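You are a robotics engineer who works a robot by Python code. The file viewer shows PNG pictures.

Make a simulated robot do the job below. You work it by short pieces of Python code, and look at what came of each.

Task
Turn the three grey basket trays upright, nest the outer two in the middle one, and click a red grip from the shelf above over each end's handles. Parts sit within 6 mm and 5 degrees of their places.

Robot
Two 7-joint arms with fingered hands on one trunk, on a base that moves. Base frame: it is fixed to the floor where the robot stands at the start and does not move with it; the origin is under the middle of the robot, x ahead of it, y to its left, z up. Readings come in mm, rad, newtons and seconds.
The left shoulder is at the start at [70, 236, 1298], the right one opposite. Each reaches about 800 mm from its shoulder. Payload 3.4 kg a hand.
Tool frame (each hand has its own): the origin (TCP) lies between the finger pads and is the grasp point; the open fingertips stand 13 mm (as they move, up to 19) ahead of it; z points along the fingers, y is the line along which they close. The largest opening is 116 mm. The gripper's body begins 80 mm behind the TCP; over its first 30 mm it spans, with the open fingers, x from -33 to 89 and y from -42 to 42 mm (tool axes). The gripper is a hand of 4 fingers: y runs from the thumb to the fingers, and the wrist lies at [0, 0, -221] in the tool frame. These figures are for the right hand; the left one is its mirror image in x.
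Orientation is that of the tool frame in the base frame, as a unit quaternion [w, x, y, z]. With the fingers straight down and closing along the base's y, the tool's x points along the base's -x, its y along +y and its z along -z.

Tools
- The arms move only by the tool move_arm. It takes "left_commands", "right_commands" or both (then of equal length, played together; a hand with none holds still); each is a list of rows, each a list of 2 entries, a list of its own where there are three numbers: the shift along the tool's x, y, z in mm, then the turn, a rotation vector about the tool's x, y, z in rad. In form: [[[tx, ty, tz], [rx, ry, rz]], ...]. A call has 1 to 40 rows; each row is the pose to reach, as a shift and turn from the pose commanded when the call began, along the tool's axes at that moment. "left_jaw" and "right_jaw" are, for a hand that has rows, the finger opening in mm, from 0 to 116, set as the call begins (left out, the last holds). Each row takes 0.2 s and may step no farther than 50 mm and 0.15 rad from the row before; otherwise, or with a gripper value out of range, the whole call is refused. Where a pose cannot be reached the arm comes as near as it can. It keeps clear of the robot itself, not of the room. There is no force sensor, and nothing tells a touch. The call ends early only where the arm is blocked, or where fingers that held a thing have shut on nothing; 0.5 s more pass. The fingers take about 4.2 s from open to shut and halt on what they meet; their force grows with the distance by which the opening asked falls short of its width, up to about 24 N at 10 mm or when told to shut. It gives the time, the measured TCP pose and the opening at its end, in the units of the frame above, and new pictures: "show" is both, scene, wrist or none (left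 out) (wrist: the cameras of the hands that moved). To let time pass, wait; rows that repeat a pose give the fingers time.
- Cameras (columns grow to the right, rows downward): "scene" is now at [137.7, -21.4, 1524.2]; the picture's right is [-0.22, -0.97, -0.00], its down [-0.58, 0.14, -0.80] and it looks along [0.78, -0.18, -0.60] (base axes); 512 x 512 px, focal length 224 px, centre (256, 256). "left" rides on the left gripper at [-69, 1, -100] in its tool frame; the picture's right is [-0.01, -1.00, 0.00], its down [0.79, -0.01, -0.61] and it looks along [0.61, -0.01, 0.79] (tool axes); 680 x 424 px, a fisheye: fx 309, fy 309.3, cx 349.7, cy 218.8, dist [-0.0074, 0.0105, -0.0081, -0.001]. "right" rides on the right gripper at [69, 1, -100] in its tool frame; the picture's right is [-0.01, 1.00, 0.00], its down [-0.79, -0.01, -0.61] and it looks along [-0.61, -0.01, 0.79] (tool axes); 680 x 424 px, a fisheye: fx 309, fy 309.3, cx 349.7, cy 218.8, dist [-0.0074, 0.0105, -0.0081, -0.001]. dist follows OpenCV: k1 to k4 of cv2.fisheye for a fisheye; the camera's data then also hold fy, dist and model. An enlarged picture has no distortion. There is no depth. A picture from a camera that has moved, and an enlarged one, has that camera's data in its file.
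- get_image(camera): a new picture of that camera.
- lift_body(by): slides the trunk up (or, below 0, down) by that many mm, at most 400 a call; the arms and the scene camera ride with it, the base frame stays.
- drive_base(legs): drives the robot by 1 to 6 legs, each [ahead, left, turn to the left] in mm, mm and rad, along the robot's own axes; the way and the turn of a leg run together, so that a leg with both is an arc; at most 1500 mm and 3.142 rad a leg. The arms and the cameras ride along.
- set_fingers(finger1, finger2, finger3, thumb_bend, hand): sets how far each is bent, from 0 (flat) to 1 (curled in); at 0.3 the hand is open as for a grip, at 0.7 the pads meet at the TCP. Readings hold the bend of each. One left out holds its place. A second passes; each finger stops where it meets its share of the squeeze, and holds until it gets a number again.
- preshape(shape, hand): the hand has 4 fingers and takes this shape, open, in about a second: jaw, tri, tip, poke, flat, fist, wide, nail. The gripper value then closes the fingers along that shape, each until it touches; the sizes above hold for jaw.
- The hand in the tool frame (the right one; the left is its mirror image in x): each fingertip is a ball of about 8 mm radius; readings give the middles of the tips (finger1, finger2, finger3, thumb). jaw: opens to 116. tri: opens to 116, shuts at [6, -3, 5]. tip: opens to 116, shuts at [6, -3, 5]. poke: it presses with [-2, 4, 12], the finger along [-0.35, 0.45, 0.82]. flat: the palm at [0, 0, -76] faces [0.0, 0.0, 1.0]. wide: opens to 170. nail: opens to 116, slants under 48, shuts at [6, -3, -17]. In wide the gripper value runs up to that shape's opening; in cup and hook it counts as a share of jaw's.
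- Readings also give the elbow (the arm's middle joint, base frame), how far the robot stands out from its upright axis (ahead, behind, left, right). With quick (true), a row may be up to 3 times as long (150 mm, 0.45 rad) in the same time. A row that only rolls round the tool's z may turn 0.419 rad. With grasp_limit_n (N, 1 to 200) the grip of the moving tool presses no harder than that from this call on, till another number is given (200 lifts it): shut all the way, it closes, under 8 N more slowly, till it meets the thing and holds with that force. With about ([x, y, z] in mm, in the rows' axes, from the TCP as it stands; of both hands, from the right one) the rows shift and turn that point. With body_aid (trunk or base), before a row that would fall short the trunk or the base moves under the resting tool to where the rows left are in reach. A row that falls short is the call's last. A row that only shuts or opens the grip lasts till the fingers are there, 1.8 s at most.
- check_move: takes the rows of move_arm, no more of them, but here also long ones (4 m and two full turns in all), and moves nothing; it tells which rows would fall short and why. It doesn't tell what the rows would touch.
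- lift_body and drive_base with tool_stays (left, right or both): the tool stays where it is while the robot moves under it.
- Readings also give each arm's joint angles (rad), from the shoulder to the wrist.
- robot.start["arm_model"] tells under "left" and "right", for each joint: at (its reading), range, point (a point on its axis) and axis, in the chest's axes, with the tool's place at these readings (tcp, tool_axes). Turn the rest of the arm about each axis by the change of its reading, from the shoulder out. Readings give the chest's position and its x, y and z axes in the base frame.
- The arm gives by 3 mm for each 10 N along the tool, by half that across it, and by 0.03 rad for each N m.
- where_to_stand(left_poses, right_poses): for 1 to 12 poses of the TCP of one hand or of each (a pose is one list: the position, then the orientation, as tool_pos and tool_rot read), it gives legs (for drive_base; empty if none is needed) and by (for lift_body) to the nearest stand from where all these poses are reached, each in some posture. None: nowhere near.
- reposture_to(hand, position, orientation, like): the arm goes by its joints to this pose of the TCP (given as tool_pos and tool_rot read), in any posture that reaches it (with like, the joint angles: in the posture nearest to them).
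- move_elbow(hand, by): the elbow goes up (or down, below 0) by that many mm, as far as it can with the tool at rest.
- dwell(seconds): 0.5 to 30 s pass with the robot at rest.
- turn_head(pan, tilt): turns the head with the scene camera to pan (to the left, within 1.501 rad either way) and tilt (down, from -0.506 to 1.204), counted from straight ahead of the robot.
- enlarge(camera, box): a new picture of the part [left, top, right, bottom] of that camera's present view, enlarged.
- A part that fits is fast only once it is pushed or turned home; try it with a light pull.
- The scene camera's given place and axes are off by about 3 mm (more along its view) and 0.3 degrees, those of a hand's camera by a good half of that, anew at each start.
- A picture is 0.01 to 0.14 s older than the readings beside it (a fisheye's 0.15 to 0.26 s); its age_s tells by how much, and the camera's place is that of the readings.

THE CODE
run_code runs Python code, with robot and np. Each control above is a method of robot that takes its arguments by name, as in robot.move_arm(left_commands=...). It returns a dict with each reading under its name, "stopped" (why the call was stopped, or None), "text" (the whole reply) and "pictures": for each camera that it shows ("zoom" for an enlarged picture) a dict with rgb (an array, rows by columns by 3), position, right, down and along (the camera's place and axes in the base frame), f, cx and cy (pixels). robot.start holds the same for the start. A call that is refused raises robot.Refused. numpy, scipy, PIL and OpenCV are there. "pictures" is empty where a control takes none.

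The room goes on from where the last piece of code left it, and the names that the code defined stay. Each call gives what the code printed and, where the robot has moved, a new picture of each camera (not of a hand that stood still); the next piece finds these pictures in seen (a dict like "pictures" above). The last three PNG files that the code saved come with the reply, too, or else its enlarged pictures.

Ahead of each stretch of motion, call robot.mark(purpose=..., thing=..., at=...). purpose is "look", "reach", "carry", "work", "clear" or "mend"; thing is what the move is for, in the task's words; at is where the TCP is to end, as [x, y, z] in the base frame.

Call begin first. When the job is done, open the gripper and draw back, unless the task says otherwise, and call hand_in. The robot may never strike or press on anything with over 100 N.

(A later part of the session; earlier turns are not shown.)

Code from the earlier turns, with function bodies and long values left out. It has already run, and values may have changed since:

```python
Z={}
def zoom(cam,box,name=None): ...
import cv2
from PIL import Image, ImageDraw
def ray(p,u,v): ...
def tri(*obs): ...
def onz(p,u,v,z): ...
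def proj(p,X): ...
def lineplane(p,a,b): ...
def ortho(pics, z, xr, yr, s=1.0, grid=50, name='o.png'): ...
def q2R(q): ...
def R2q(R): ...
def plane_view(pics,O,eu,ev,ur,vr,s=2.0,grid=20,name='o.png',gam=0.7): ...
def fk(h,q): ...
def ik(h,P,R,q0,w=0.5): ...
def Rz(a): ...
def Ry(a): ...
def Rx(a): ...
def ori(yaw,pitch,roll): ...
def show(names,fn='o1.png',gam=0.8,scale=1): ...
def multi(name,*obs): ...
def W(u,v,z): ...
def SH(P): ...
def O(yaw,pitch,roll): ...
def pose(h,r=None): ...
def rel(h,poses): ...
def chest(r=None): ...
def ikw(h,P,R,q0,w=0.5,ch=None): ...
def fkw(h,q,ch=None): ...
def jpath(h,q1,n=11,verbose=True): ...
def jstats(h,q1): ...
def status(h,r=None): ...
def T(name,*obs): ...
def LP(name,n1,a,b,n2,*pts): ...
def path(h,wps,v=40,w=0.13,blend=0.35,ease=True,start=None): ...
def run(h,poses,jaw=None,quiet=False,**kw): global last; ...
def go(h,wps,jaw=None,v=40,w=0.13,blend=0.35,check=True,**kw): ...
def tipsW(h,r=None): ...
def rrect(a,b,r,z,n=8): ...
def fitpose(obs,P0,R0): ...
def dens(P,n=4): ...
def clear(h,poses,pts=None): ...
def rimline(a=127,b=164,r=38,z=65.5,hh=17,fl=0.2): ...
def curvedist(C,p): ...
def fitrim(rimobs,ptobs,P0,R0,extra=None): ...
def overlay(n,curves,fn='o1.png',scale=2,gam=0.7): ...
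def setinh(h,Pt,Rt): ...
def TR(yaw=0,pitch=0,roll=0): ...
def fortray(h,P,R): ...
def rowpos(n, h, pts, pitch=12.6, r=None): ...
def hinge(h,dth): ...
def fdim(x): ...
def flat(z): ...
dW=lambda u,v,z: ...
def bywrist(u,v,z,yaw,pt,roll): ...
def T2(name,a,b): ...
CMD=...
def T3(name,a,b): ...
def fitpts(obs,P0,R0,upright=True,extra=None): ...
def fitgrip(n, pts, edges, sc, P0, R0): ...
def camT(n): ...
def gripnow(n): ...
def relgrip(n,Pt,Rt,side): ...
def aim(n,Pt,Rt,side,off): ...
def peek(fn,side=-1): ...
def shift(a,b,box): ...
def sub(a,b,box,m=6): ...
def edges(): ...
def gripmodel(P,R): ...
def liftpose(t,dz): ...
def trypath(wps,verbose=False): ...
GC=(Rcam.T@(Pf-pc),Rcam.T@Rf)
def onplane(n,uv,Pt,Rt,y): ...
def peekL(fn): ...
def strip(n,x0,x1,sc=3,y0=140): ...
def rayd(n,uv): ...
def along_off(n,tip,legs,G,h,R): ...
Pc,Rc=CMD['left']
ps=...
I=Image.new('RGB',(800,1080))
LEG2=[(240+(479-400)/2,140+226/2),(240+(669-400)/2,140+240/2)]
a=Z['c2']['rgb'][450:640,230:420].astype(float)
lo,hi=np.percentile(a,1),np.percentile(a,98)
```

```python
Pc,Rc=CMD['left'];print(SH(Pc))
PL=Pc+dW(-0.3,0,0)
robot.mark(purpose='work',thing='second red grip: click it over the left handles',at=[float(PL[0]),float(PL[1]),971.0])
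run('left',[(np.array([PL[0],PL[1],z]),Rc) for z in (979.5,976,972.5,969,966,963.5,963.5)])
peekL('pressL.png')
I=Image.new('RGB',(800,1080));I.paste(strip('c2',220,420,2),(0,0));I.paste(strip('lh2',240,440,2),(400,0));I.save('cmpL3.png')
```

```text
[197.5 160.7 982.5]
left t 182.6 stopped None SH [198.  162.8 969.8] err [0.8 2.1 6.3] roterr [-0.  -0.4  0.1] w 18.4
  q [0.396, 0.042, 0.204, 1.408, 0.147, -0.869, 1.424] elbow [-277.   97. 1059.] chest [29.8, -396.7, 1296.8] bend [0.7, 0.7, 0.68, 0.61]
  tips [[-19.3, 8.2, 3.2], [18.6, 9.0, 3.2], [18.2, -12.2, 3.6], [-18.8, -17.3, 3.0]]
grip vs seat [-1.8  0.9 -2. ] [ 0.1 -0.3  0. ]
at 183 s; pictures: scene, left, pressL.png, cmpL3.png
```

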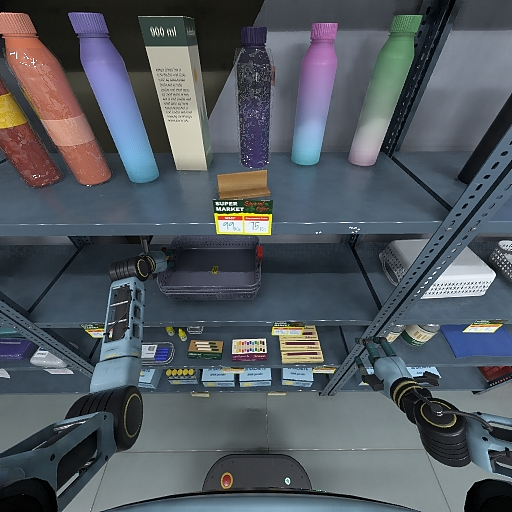

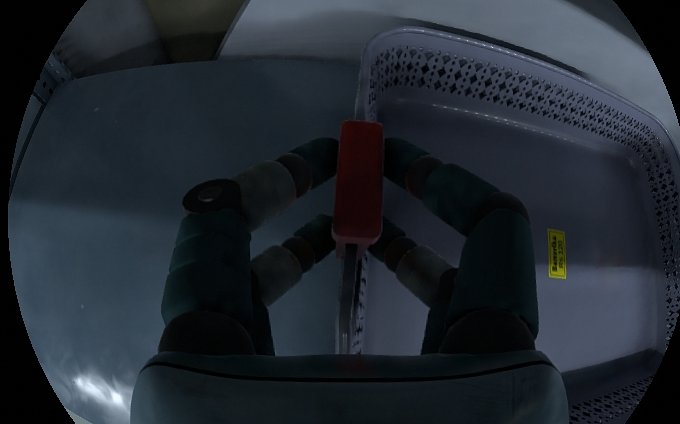

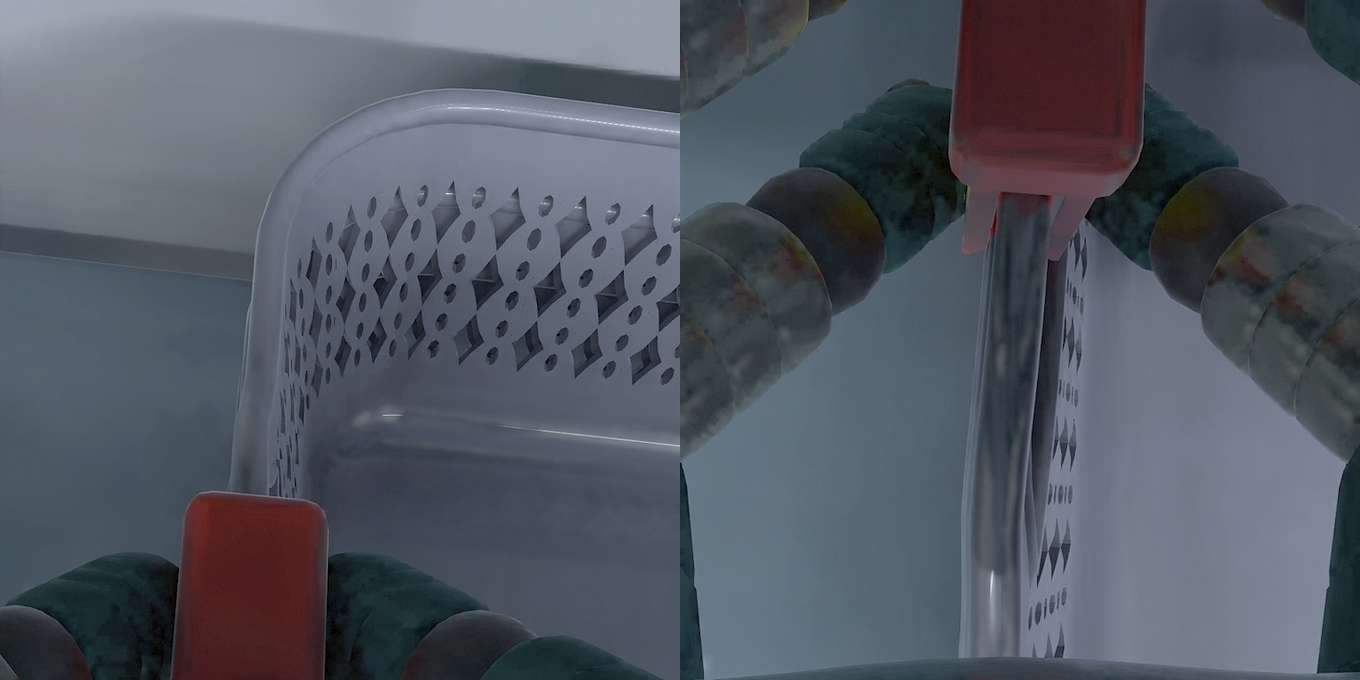

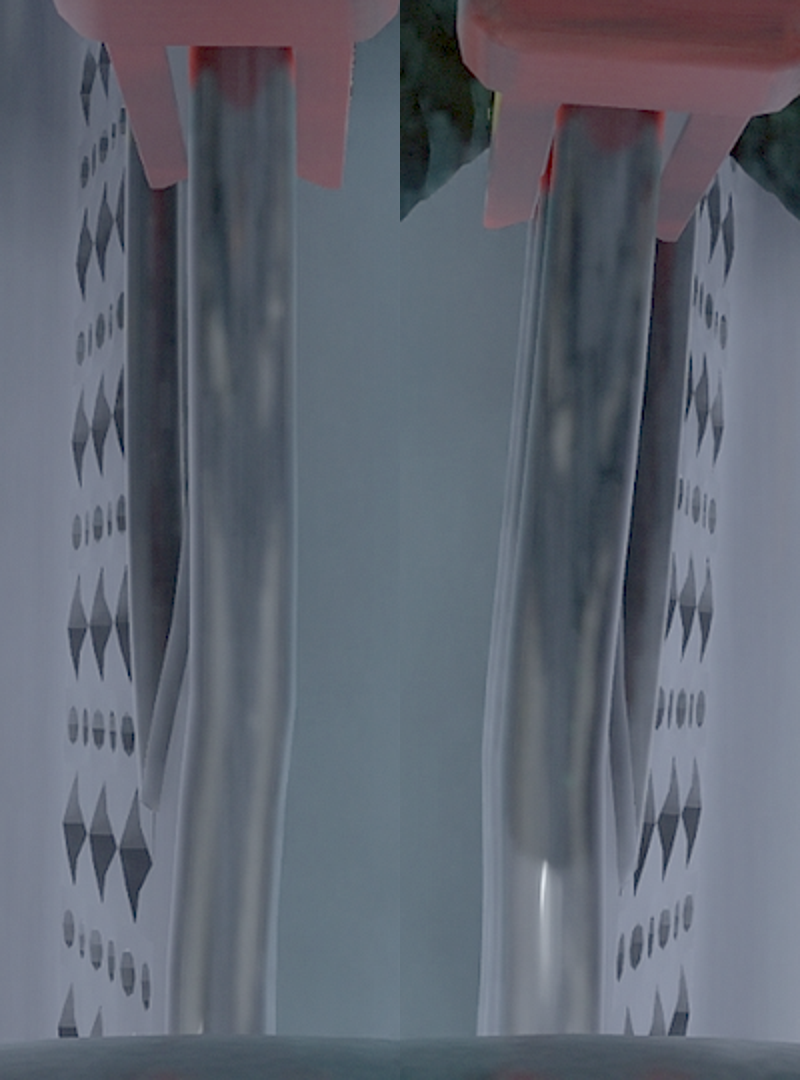

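```python
along_off('lh2',(353,585),[(240+(485-400)/2,140+227/2),(240+(675-400)/2,140+241/2)],GC,0,TR(0.3))
Z['e1']=Z['lh1'];Z['e2']=Z['lh2']
run('left',[(np.array([PL[0],PL[1],z]),Rc) for z in (961.8,)])
peekL('pressL2.png')
print(shift(Z['e1'],Z['lh1'],(400,80,640,400)))
Z['f1']=Z['lh1'];Z['f2']=Z['lh2']
```

```text
cam height 105.9 tip [ -11.4  -12.1 -136.9] leg [  24.3   -7.2 -141.9] leg-tip 35.7
left t 187.0 stopped None SH [197.2 161.6 970. ] err [-0.1  0.9  8.2] roterr [-0.  -0.4  0.1] w 18.6
  q [0.393, 0.042, 0.204, 1.408, 0.148, -0.867, 1.422] elbow [-278.   98. 1057.] chest [27.6, -397.6, 1297.8] bend [0.7, 0.7, 0.68, 0.61]
  tips [[-19.3, 8.2, 3.2], [19.8, 9.6, 2.2], [18.2, -12.2, 3.6], [-19.1, -18.4, 2.7]]
grip vs seat [-2.3  0.5 -2.5] [ 0.1 -0.2  0.1]
(-3, -6, 0.97)
at 187 s; pictures: scene, pressL2.png
```

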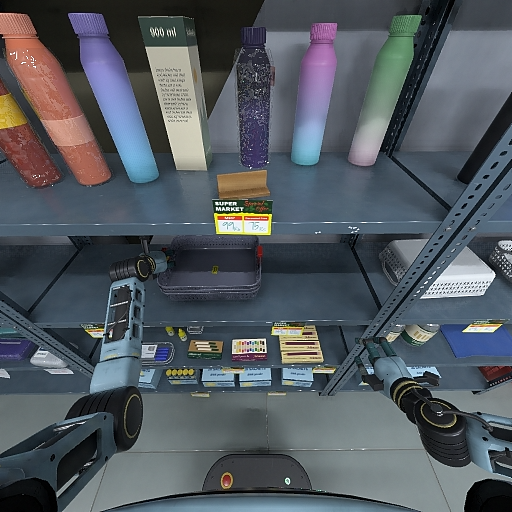

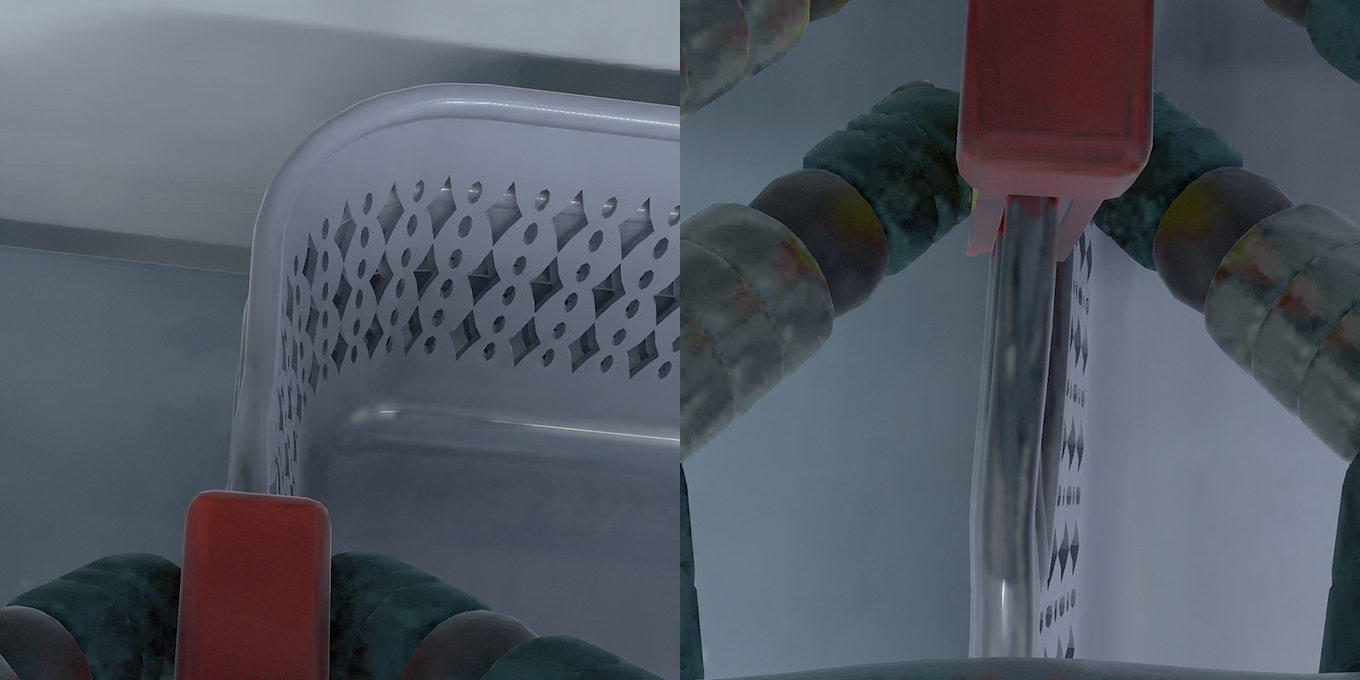

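```python
robot.mark(purpose='work',thing='second red grip: light pull to check that it has clicked on',at=[float(PL[0]),float(PL[1]),974.0])
run('left',[(np.array([PL[0],PL[1],z]),Rc) for z in (965,968.3,970.8,972.6,973.8)])
peekL('pullL.png')
print(shift(Z['f1'],Z['lh1'],(400,80,640,400)),shift(Z['e1'],Z['lh1'],(400,80,640,400)),'bg',shift(Z['f1'],Z['lh1'],(20,180,220,320)))
Z['g1']=Z['lh1'];Z['g2']=Z['lh2']
show(['f1','g1'],'pullLb.png',gam=0.6,scale=1.0)
```

```text
left t 188.9 stopped None SH [198.1 162.7 974.6] err [0.9 2.  0.8] roterr [0.1 0.1 0.1] w 18.5
  q [0.398, 0.04, 0.204, 1.428, 0.141, -0.899, 1.426] elbow [-275.  101. 1055.] chest [30.7, -395.9, 1297.8] bend [0.7, 0.7, 0.68, 0.61]
  tips [[-19.3, 8.2, 3.2], [19.8, 9.6, 2.2], [18.2, -12.2, 3.6], [-19.1, -18.4, 2.7]]
grip vs seat [-0.6  2.   2.3] [0.  0.2 0.1]
(-7, 19, 0.85) (-10, 14, 0.87) bg (10, 15, 0.99)
at 189 s; pictures: scene, left, pullL.png, pullLb.png
```

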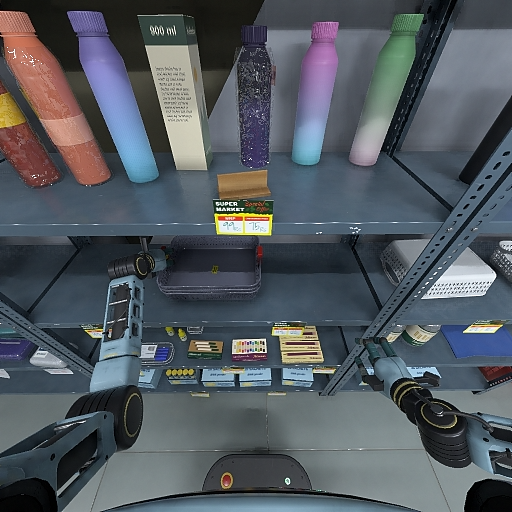

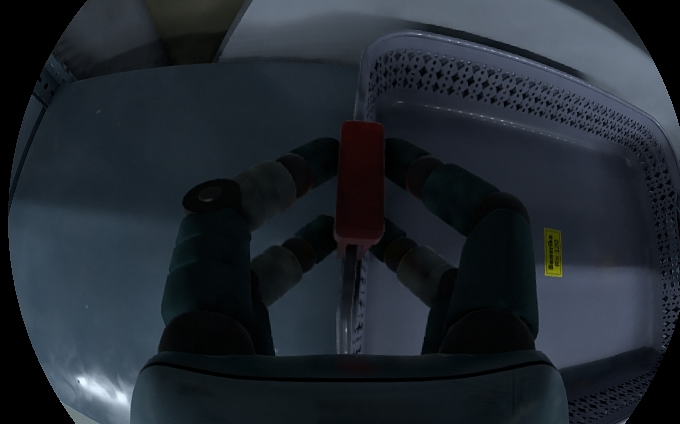

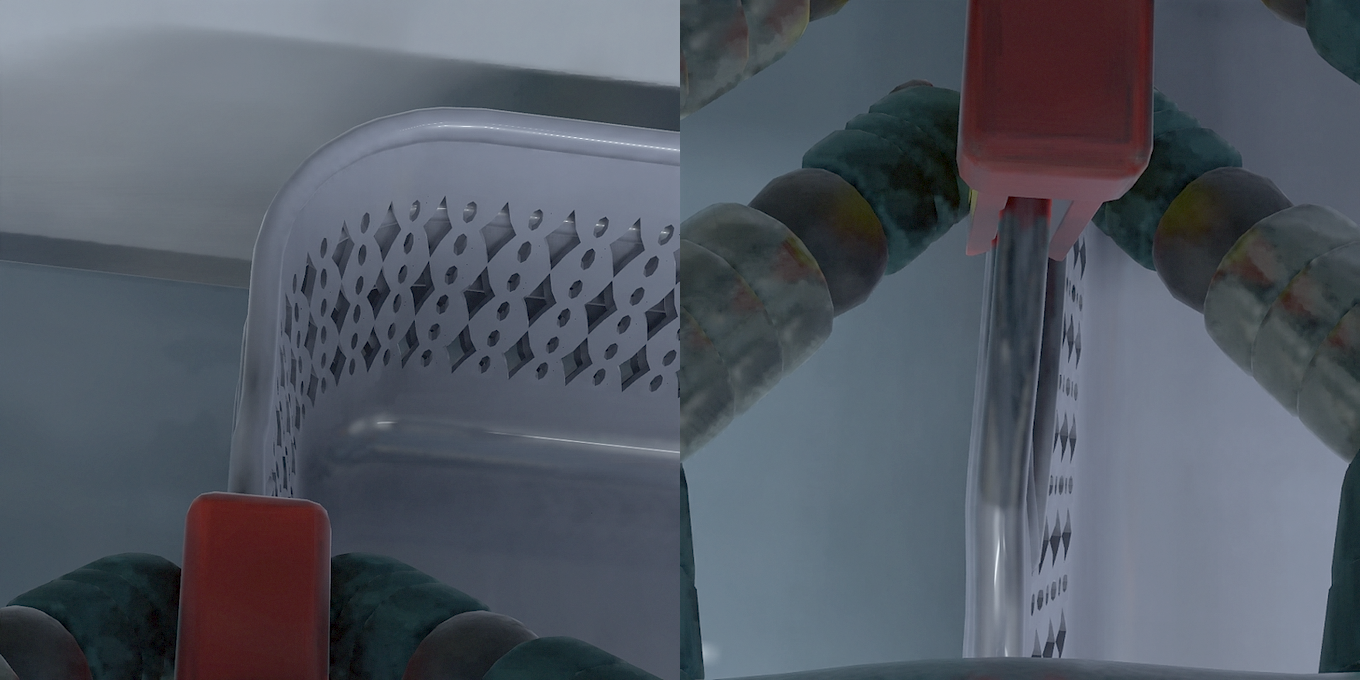

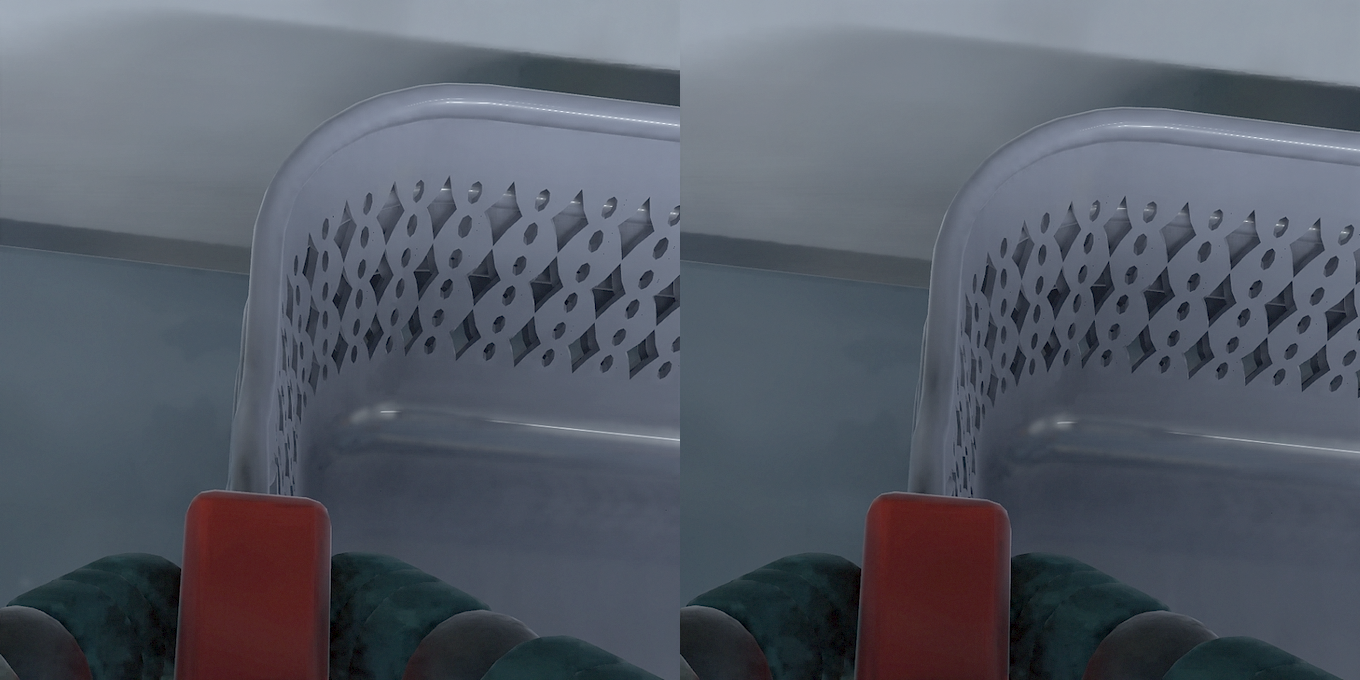

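```python
import os,glob
print(list(Z.keys()))
fs=sorted(glob.glob('*.png'),key=os.path.getmtime)
print([(f,Image.open(f).size) for f in fs[-55:]])
print(os.getcwd())
```

```text
['s_mid', 's_right', 'r_mid', 's_grip', 'r_grip', 's_left', 'r_right', 'r_left', 's_upl', 'h1', 'h2', 'h3', 'lh', 'rh', 's1_left', 's1_right', 's1_mid', 'r1_right', 's1_grip', 'r1_grip', 'l2a', 'l2b', 's2_mid', 'l2c', 'l2d', 'l3a', 'l3b', 's3', 'l4a', 'l4b', 'l4', 'l4c', 'l5a', 'l5b', 'l6a', 's6', 'l6c', 's7', 's8', 's9', 's10', 's11', 'l11', 's12', 'l12', 's13', 'sL', 'sR', 'pL', 'pR', 'l14', 'l15', 's16', 'l16', 'l16z', 'l17', 's18', 'l18', 'sM', 's19', 'l19', 's20', 'l20', 's21', 'l21a', 'l21b', 's21r', 's21l', 'l21', 'r22', 'r23', 's23', 'r24', 's25', 'r25', 'sM2', 's26', 'r26', 's27', 'r27', 's28', 'r28', 'r28a', 'g2', 'u1', 'u2', 'sM3', 'g3', 'sM4', 'lg1', 'lg2', 'g4', 'lt', 'lg3', 'g5', 'lg4', 'g6', 'lg5', 'g7', 'lh1', 'lh2', 'sh1', 'lh0', 'sM5', 'p0', 'p0z', 'p1', 'rside', 'sM6', 'rs2', 'sM7', 'b1', 'b2', 'rs2b', 'r1', 's2', 'g2a', 'st1', 'st2', 'st3', 'g2b', 'g2c', 'g2d', 's4', 'g2e', 'lA', 'g2f', 'fa', 'fb', 'fc', 'fd', 'fe', 'c1', 'c2', 'sl', 'd1', 'd2', 'sl2', 'tp', 'e1', 'e2', 'f1', 'f2', 'g1']
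[('g_c.png', (2040, 1272)), ('h_a.png', (1700, 850)), ('h_b.png', (2040, 1272)), ('h_c.png', (850, 850)), ('h_d.png', (1360, 680)), ('h_e.png', (1568, 840)), ('h_f.png', (1360, 848)), ('h_g.png', (1360, 680)), ('h_h.png', (1360, 680)), ('h_i.png', (1360, 680)), ('h_j.png', (1020, 1020)), ('h_k.png', (1360, 680)), ('h_l.png', (1632, 816)), ('h_m.png', (1920, 640)), ('h_n.png', (1360, 680)), ('h_o.png', (1360, 680)), ('h_p.png', (1549, 884)), ('h_q.png', (1360, 680)), ('h_r.png', (1632, 816)), ('h_s.png', (1360, 680)), ('h_t.png', (1632, 816)), ('h_u.png', (1360, 680)), ('h_v.png', (1632, 816)), ('pull3.png', (1360, 680)), ('pull3b.png', (1360, 680)), ('rel1.png', (1360, 680)), ('look_g2.png', (1192, 680)), ('g2_ov.png', (1024, 1024)), ('g2a.png', (1360, 1360)), ('stack_a.png', (1536, 512)), ('stack_b.png', (1020, 1020)), ('g2b.png', (1360, 1360)), ('g2c.png', (680, 680)), ('g2c_ov.png', (1360, 1360)), ('g2c_s.png', (1536, 768)), ('g2d.png', (1020, 1020)), ('g2e.png', (1430, 816)), ('lA_ov.png', (1360, 848)), ('rimL.png', (1360, 1360)), ('g2f.png', (1360, 1360)), ('rimL2.png', (1360, 680)), ('fe.png', (1360, 1360)), ('hovL.png', (1360, 680)), ('slotL.png', (1020, 1020)), ('cmpL.png', (800, 1080)), ('downL.png', (1360, 680)), ('cmpL2.png', (800, 1080)), ('slotL2.png', (884, 884)), ('tipL.png', (680, 680)), ('tipR.png', (760, 760)), ('pressL.png', (1360, 680)), ('cmpL3.png', (800, 1080)), ('pressL2.png', (1360, 680)), ('pullL.png', (1360, 680)), ('pullLb.png', (1360, 680))]
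/workdir/runs/start0
at 189 s; pictures: none, as the robot has not moved
```

```python
def G(fn): return np.array(Image.open(fn).convert('RGB')).astype(np.float32)
def sub(A,B,box,ch=None,rx=20,ry=50):
    x0,y0,x1,y1=box;g=(lambda I:I.mean(2)) if ch is None else ch
    a,b=np.ascontiguousarray(g(A)),np.ascontiguousarray(g(B));X0,Y0=max(0,x0-rx),max(0,y0-ry)
    m=cv2.matchTemplate(b[Y0:y1+ry,X0:x1+rx],a[y0:y1,x0:x1],cv2.TM_CCOEFF_NORMED);_,c,_,l=cv2.minMaxLoc(m);x,y=l
    pq=lambda p,q,r:0.5*(p-r)/(p-2*q+r)
    fx=pq(m[y,x-1],m[y,x],m[y,x+1]) if 0<x<m.shape[1]-1 else 0;fy=pq(m[y-1,x],m[y,x],m[y+1,x]) if 0<y<m.shape[0]-1 else 0
    return (round(float(x+fx+X0-x0),1),round(float(y+fy+Y0-y0),1),round(c,2))
red=lambda I:I[...,0]-I[...,1]
A=G('pull3.png')
for fn in ['h_i.png','h_k.png','h_n.png','h_o.png','h_q.png','h_s.png','h_u.png','pull3.png','rel1.png']:
    B=G(fn)
    print(fn,'farwall',sub(A,B,(30,100,250,200)),'floor',sub(A,B,(100,340,260,400))[1],'bg',sub(A,B,(420,190,640,260))[1],'gripfar',sub(A,B,(240,435,420,490),red)[:2],'gripnear',sub(A,B,(900,120,1110,250),red)[:2],'dia1',sub(A,B,(925,295,960,420),ry=30)[:2],'dia2',sub(A,B,(920,520,978,645),ry=30)[:2])
```

```text
h_i.png farwall (9.8, 17.8, 0.93) floor 14.8 bg 6.0 gripfar (-0.1, 0.0) gripnear (1.1, 0.2) dia1 (0.1, 24.0) dia2 (-2.1, 24.5)
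h_k.png farwall (14.2, 39.4, 0.75) floor 29.6 bg 20.0 gripfar (-0.1, 0.0) gripnear (1.1, 0.6) dia1 (1.9, 22.9) dia2 (-0.3, 15.7)
h_n.png farwall (-20.0, -11.9, 0.27) floor -17.4 bg -42.7 gripfar (-0.2, 0.1) gripnear (1.1, -0.8) dia1 (20.0, 30.0) dia2 (8.8, -4.8)
h_o.png farwall (4.5, 0.7, 0.93) floor 1.3 bg -0.8 gripfar (1.5, -3.8) gripnear (-0.2, -1.9) dia1 (-4.9, 3.7) dia2 (-7.1, 5.5)
h_q.png farwall (2.3, -2.3, 0.96) floor -1.9 bg -0.9 gripfar (-0.7, 0.2) gripnear (0.2, 0.1) dia1 (-0.9, 0.2) dia2 (-1.8, 0.4)
h_s.png farwall (7.3, 22.8, 0.8) floor 15.7 bg 15.9 gripfar (-0.4, -0.3) gripnear (0.5, 0.0) dia1 (3.7, 0.3) dia2 (3.7, -7.6)
h_u.png farwall (-0.1, 2.5, 0.97) floor 2.7 bg 5.1 gripfar (-0.4, -4.8) gripnear (-0.7, -3.8) dia1 (-2.0, 1.3) dia2 (-2.3, 2.5)
pull3.png farwall (-0.0, -0.0, 1.0) floor 0.0 bg -0.0 gripfar (0.0, -0.0) gripnear (-0.0, -0.0) dia1 (-0.0, 0.0) dia2 (-0.0, 0.0)
rel1.png farwall (3.0, -5.6, 0.97) floor -4.3 bg -2.9 gripfar (5.8, -7.6) gripnear (5.1, -6.8) dia1 (2.8, -3.8) dia2 (2.9, -3.1)
at 189 s; pictures: none, as the robot has not moved
```

View /workdir/runs/start0/h_q.png

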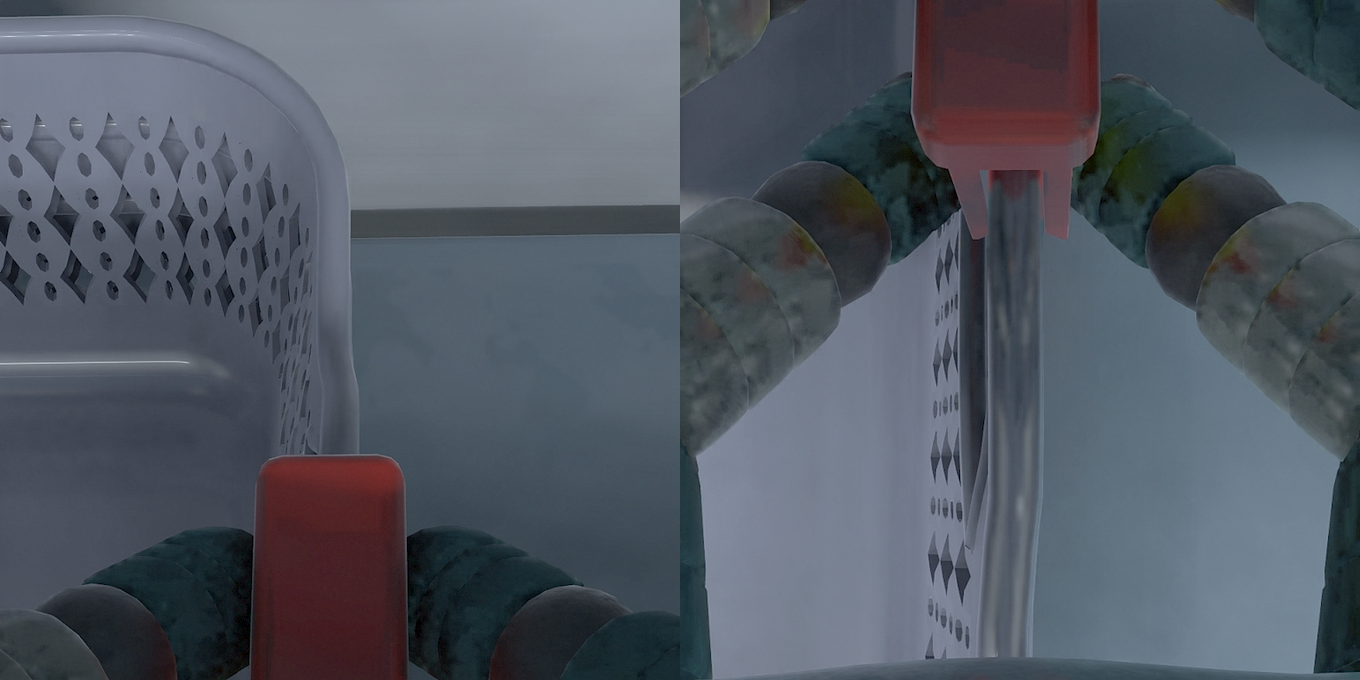

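View /workdir/runs/start0/h_s.png

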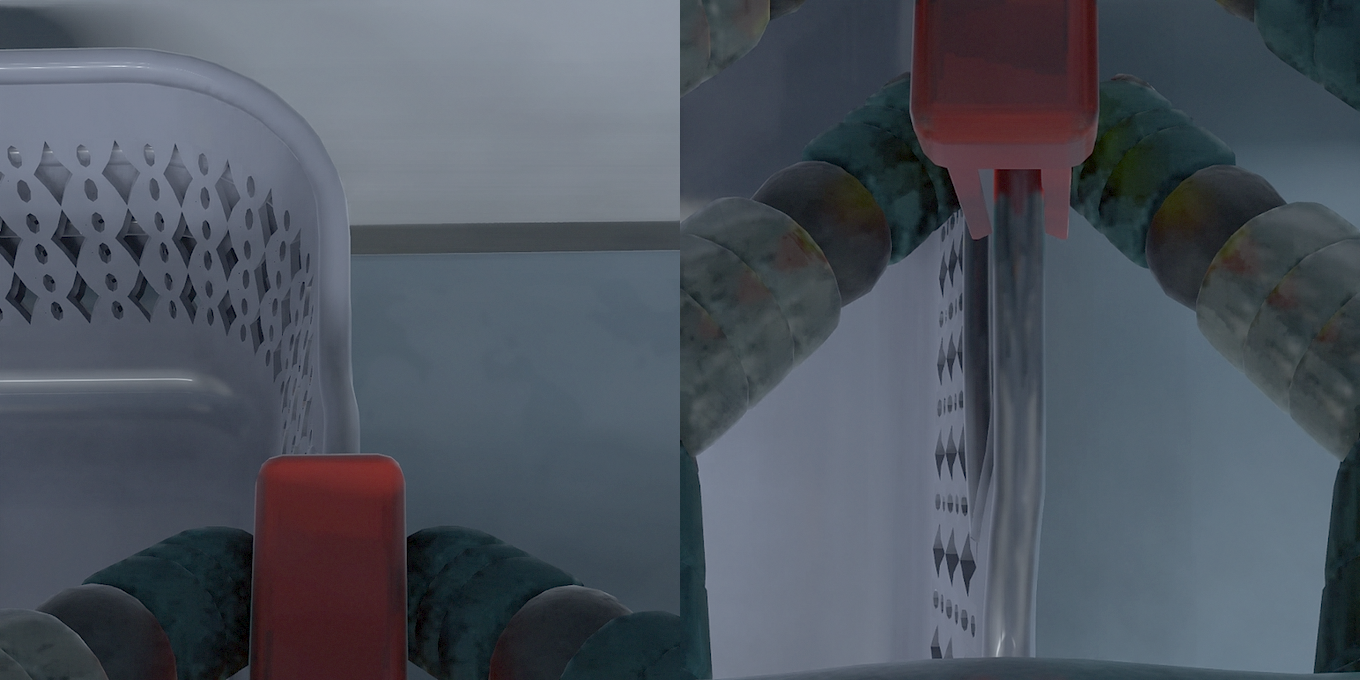

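```python
for n in ['p0','p0z','p1','b1','c1','h1','d1','e1','f1','g1']:
    p=Z[n];print(n,p['rgb'].shape,SH(np.array(p['position'])),np.round(p['along'],4).tolist(),round(p['f']))
for fn in ['h_j.png','h_l.png','h_m.png','h_p.png','h_r.png','h_t.png','h_v.png']: print(fn,Image.open(fn).size)
I=Image.new('RGB',(1360,1020))
for k,fn in enumerate(['h_g.png','h_h.png','h_i.png','h_k.png','h_o.png','h_u.png']): I.paste(Image.open(fn).resize((680,340)),(680*(k%2),340*(k//2)))
I.save('hist.png')
```

```text
p0 (424, 680, 3) [ 154.3 -171.7 1086.3] [0.3028, 0.0085, -0.9531] 309
p0z (680, 680, 3) [ 154.3 -171.7 1086.3] [0.3028, 0.0085, -0.9531] 1052
p1 (424, 680, 3) [ 153.5 -171.  1085.4] [0.3013, 0.0087, -0.9534] 309
b1 (680, 680, 3) [ 153.4 -172.8 1084.2] [0.3077, 0.007, -0.9515] 1052
c1 (680, 680, 3) [ 153.4 -171.9 1086.7] [0.299, 0.0089, -0.9542] 1052
h1 (680, 680, 3) [ 160.4  166.7 1126.6] [0.292, -0.0643, -0.9542] 1003
d1 (680, 680, 3) [ 157.9  166.7 1097.4] [0.2909, -0.0624, -0.9547] 1003
e1 (680, 680, 3) [ 155.2  166.4 1084.7] [0.2944, -0.0623, -0.9536] 1003
f1 (680, 680, 3) [ 155.   166.  1084.2] [0.2936, -0.0618, -0.9539] 1003
g1 (680, 680, 3) [ 157.6  167.6 1089.4] [0.2861, -0.0608, -0.9563] 1003
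h_j.png (1020, 1020)
h_l.png (1632, 816)
h_m.png (1920, 640)
h_p.png (1549, 884)
h_r.png (1632, 816)
h_t.png (1632, 816)
h_v.png (1632, 816)
at 189 s; pictures: hist.png
```

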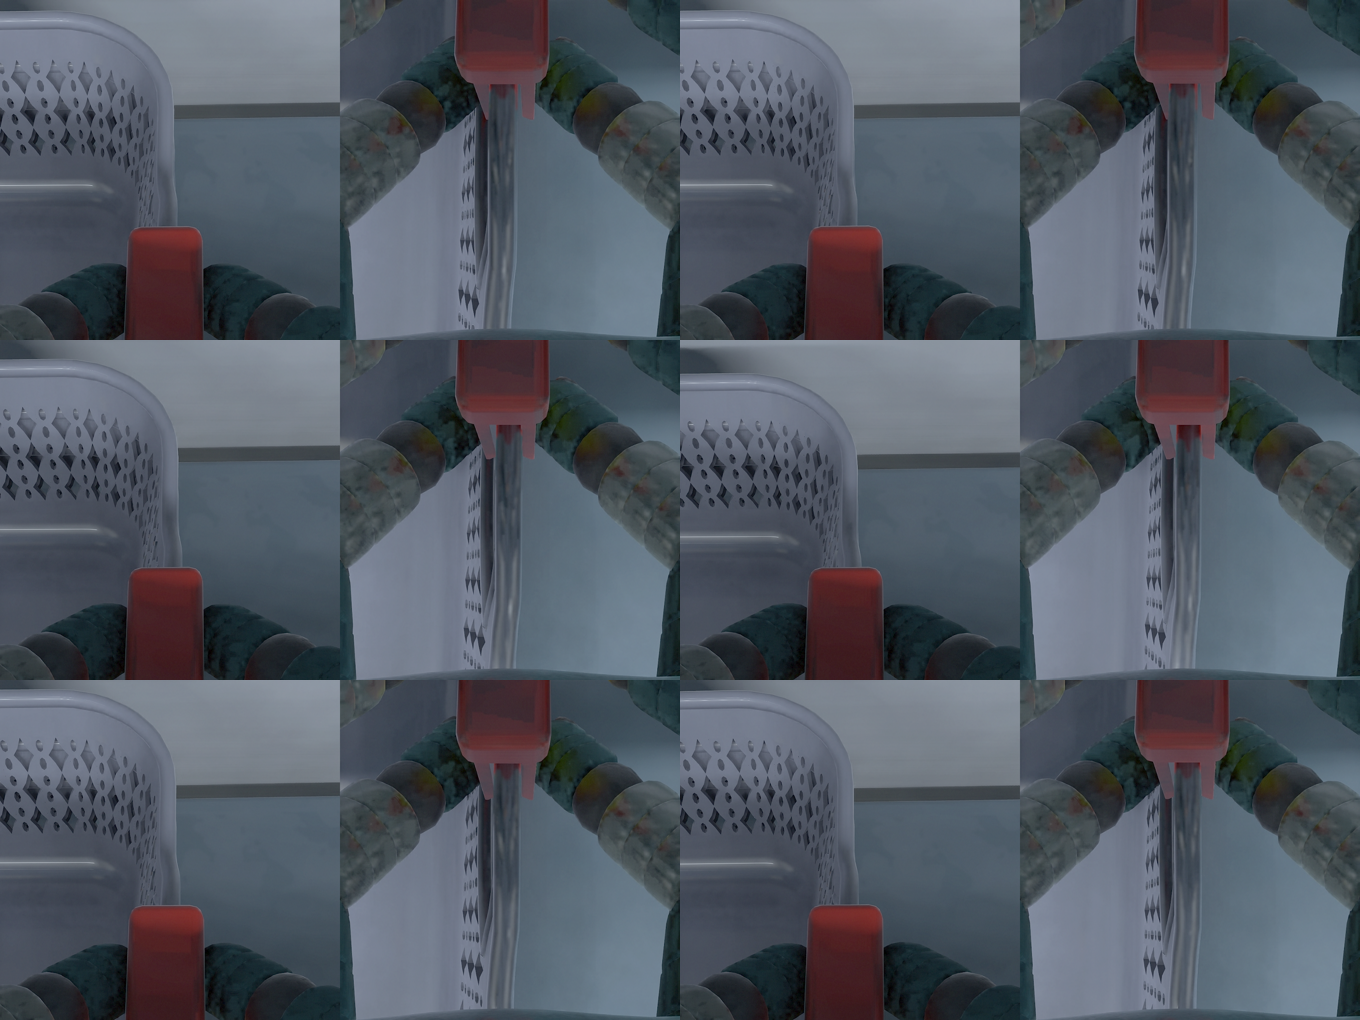

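View /workdir/runs/start0/h_r.png

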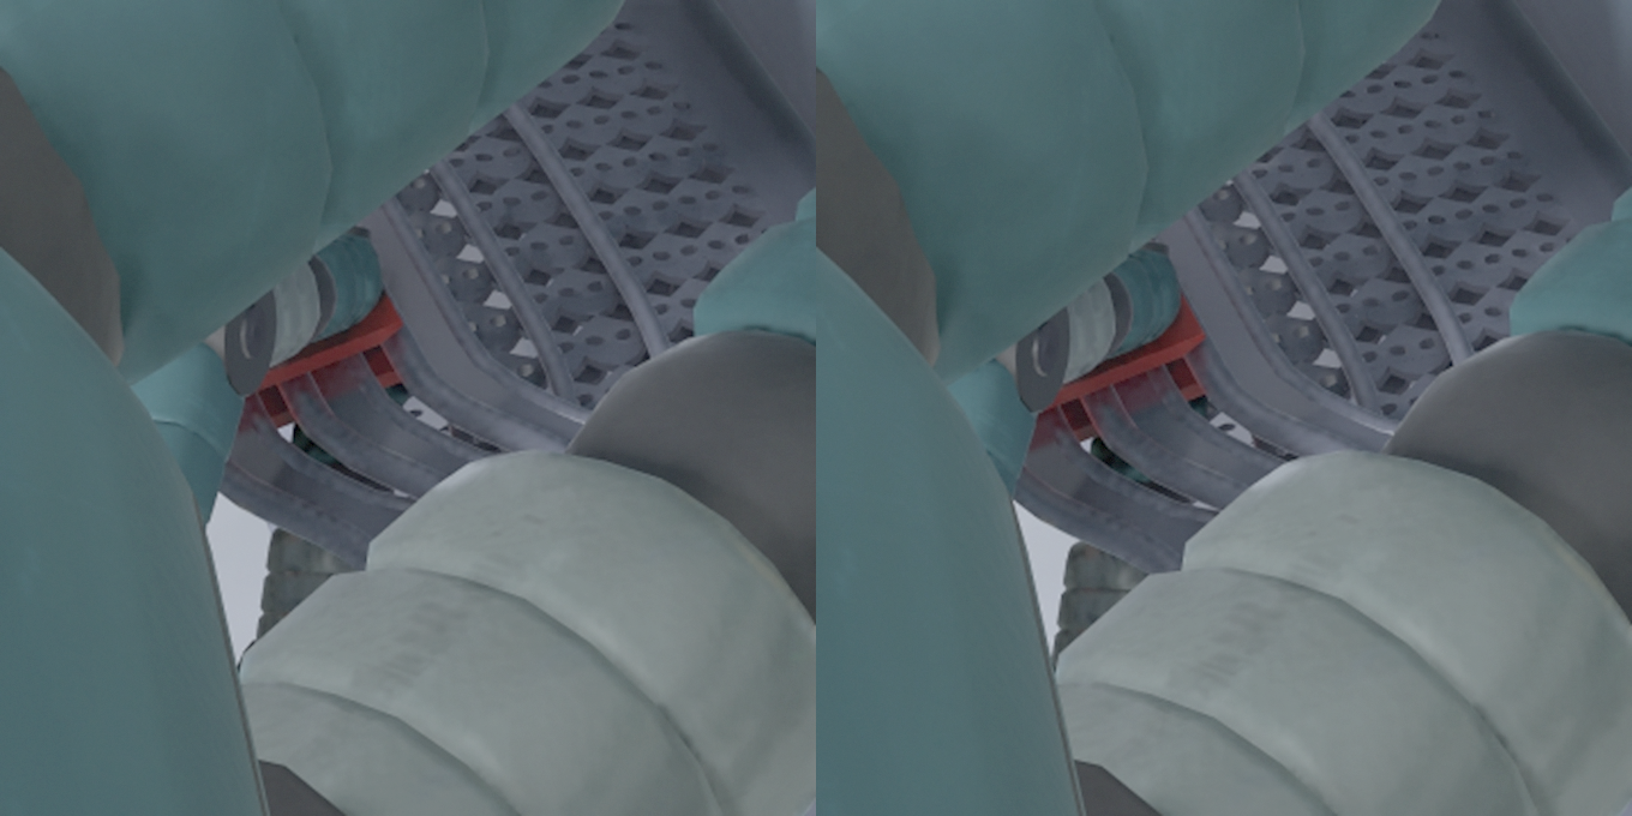

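View /workdir/runs/start0/h_l.png

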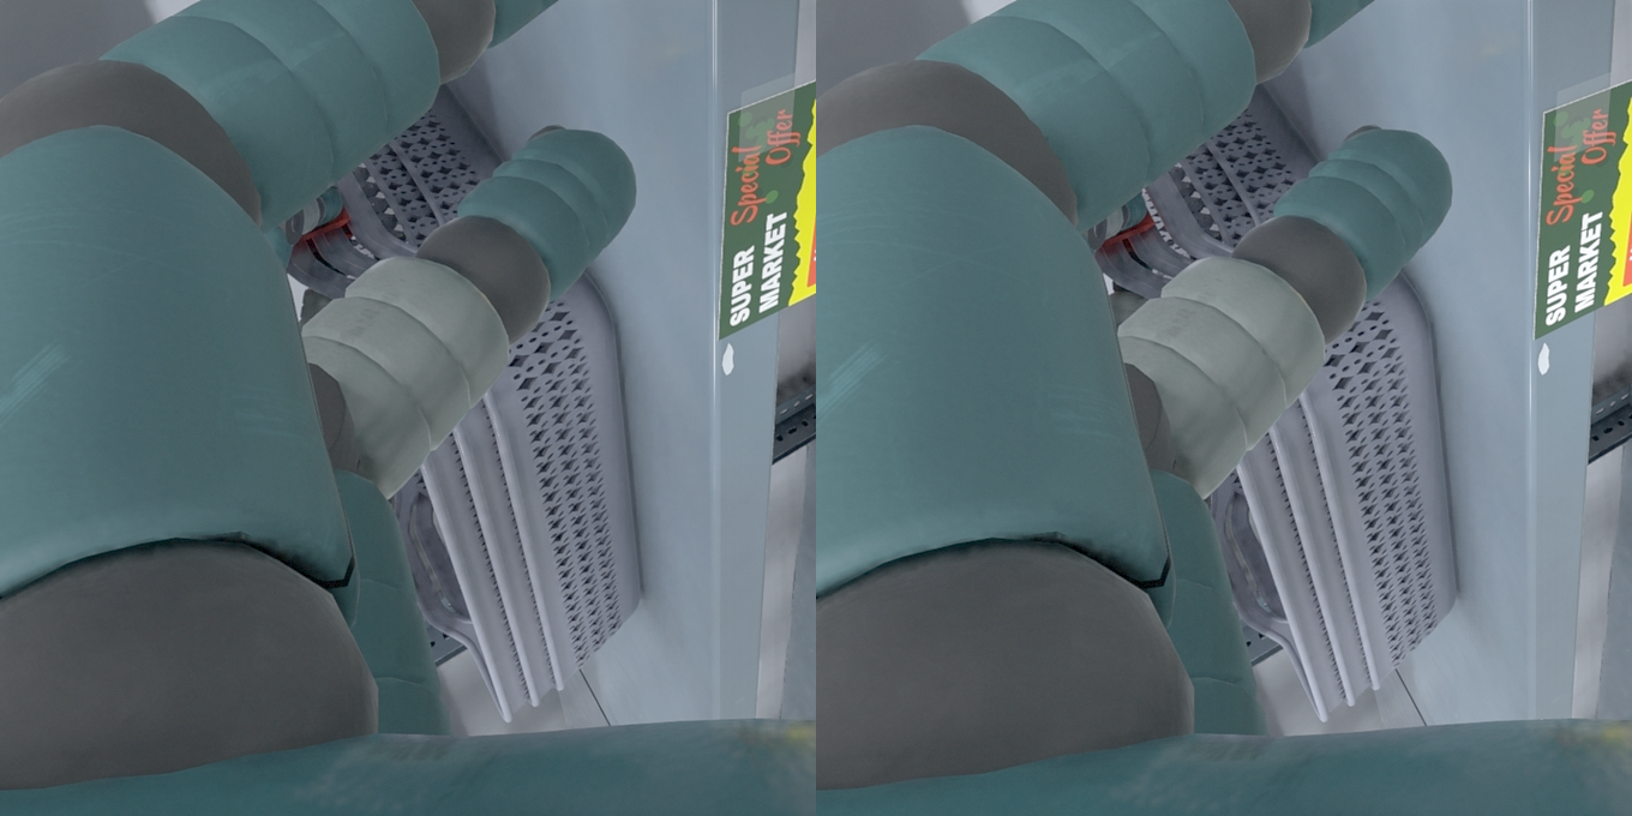

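```python
hr=G('h_r.png');ht=G('h_t.png');hv=G('h_v.png')
def up(n):
    return np.array(Image.fromarray(np.clip(255*(Z[n]['rgb']/255.)**0.55,0,255).astype(np.uint8)).resize((816,816),Image.BICUBIC)).astype(np.float32)
zoom('right',[205,215,265,275],'r2')
lg=np.array(Image.open('look_g2.png').convert('RGB').crop((0,0,680,680)).resize((816,816),Image.BICUBIC)).astype(np.float32)
S={'r_left':hr[:,:816],'r_right':hr[:,816:],'t_left':ht[:,:816],'t_right':ht[:,816:],'v_left':hv[:,:816],'v_right':hv[:,816:],'released':lg,'armup':up('r1'),'now':up('r2')}
A=S['r_right']
for k,B in S.items(): print(k,'bottom tray wall',sub(A,B,(540,120,700,280),rx=40,ry=40),'holes',sub(A,B,(430,210,560,350),rx=40,ry=40),'grip',sub(A,B,(270,325,410,410),red,rx=45,ry=40),'finger',sub(A,B,(480,400,700,520),rx=20,ry=20)[:2])
```

```text
r_left bottom tray wall (12.2, -9.2, 0.96) holes (12.4, -10.8, 0.96) grip (13.5, -12.1, 0.98) finger (2.1, -0.3)
r_right bottom tray wall (0.0, 0.0, 1.0) holes (-0.0, -0.0, 1.0) grip (0.0, -0.0, 1.0) finger (0.0, 0.0)
t_left bottom tray wall (0.0, 0.0, 1.0) holes (-0.0, -0.0, 1.0) grip (0.0, -0.0, 1.0) finger (0.0, 0.0)
t_right bottom tray wall (2.0, -9.9, 0.96) holes (3.0, -10.8, 0.96) grip (-32.4, 5.1, 0.89) finger (1.0, -0.8)
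v_left bottom tray wall (0.0, 0.0, 1.0) holes (-0.0, -0.0, 1.0) grip (0.0, -0.0, 1.0) finger (0.0, 0.0)
v_right bottom tray wall (2.4, -17.0, 0.95) holes (3.1, -18.4, 0.96) grip (3.5, -19.2, 0.98) finger (0.5, 0.1)
released bottom tray wall (1.8, -8.6, 0.95) holes (2.2, -9.6, 0.96) grip (0.3, -10.6, 0.82) finger (1.4, -0.7)
armup bottom tray wall (0.8, -9.4, 0.94) holes (1.2, -10.5, 0.96) grip (-3.3, -13.1, 0.71) finger (1.4, -1.1)
now bottom tray wall (-0.2, -13.8, 0.96) holes (-0.7, -15.3, 0.95) grip (-4.3, -18.0, 0.72) finger (1.0, -0.6)
at 189 s; pictures: 451_zoom.png
```

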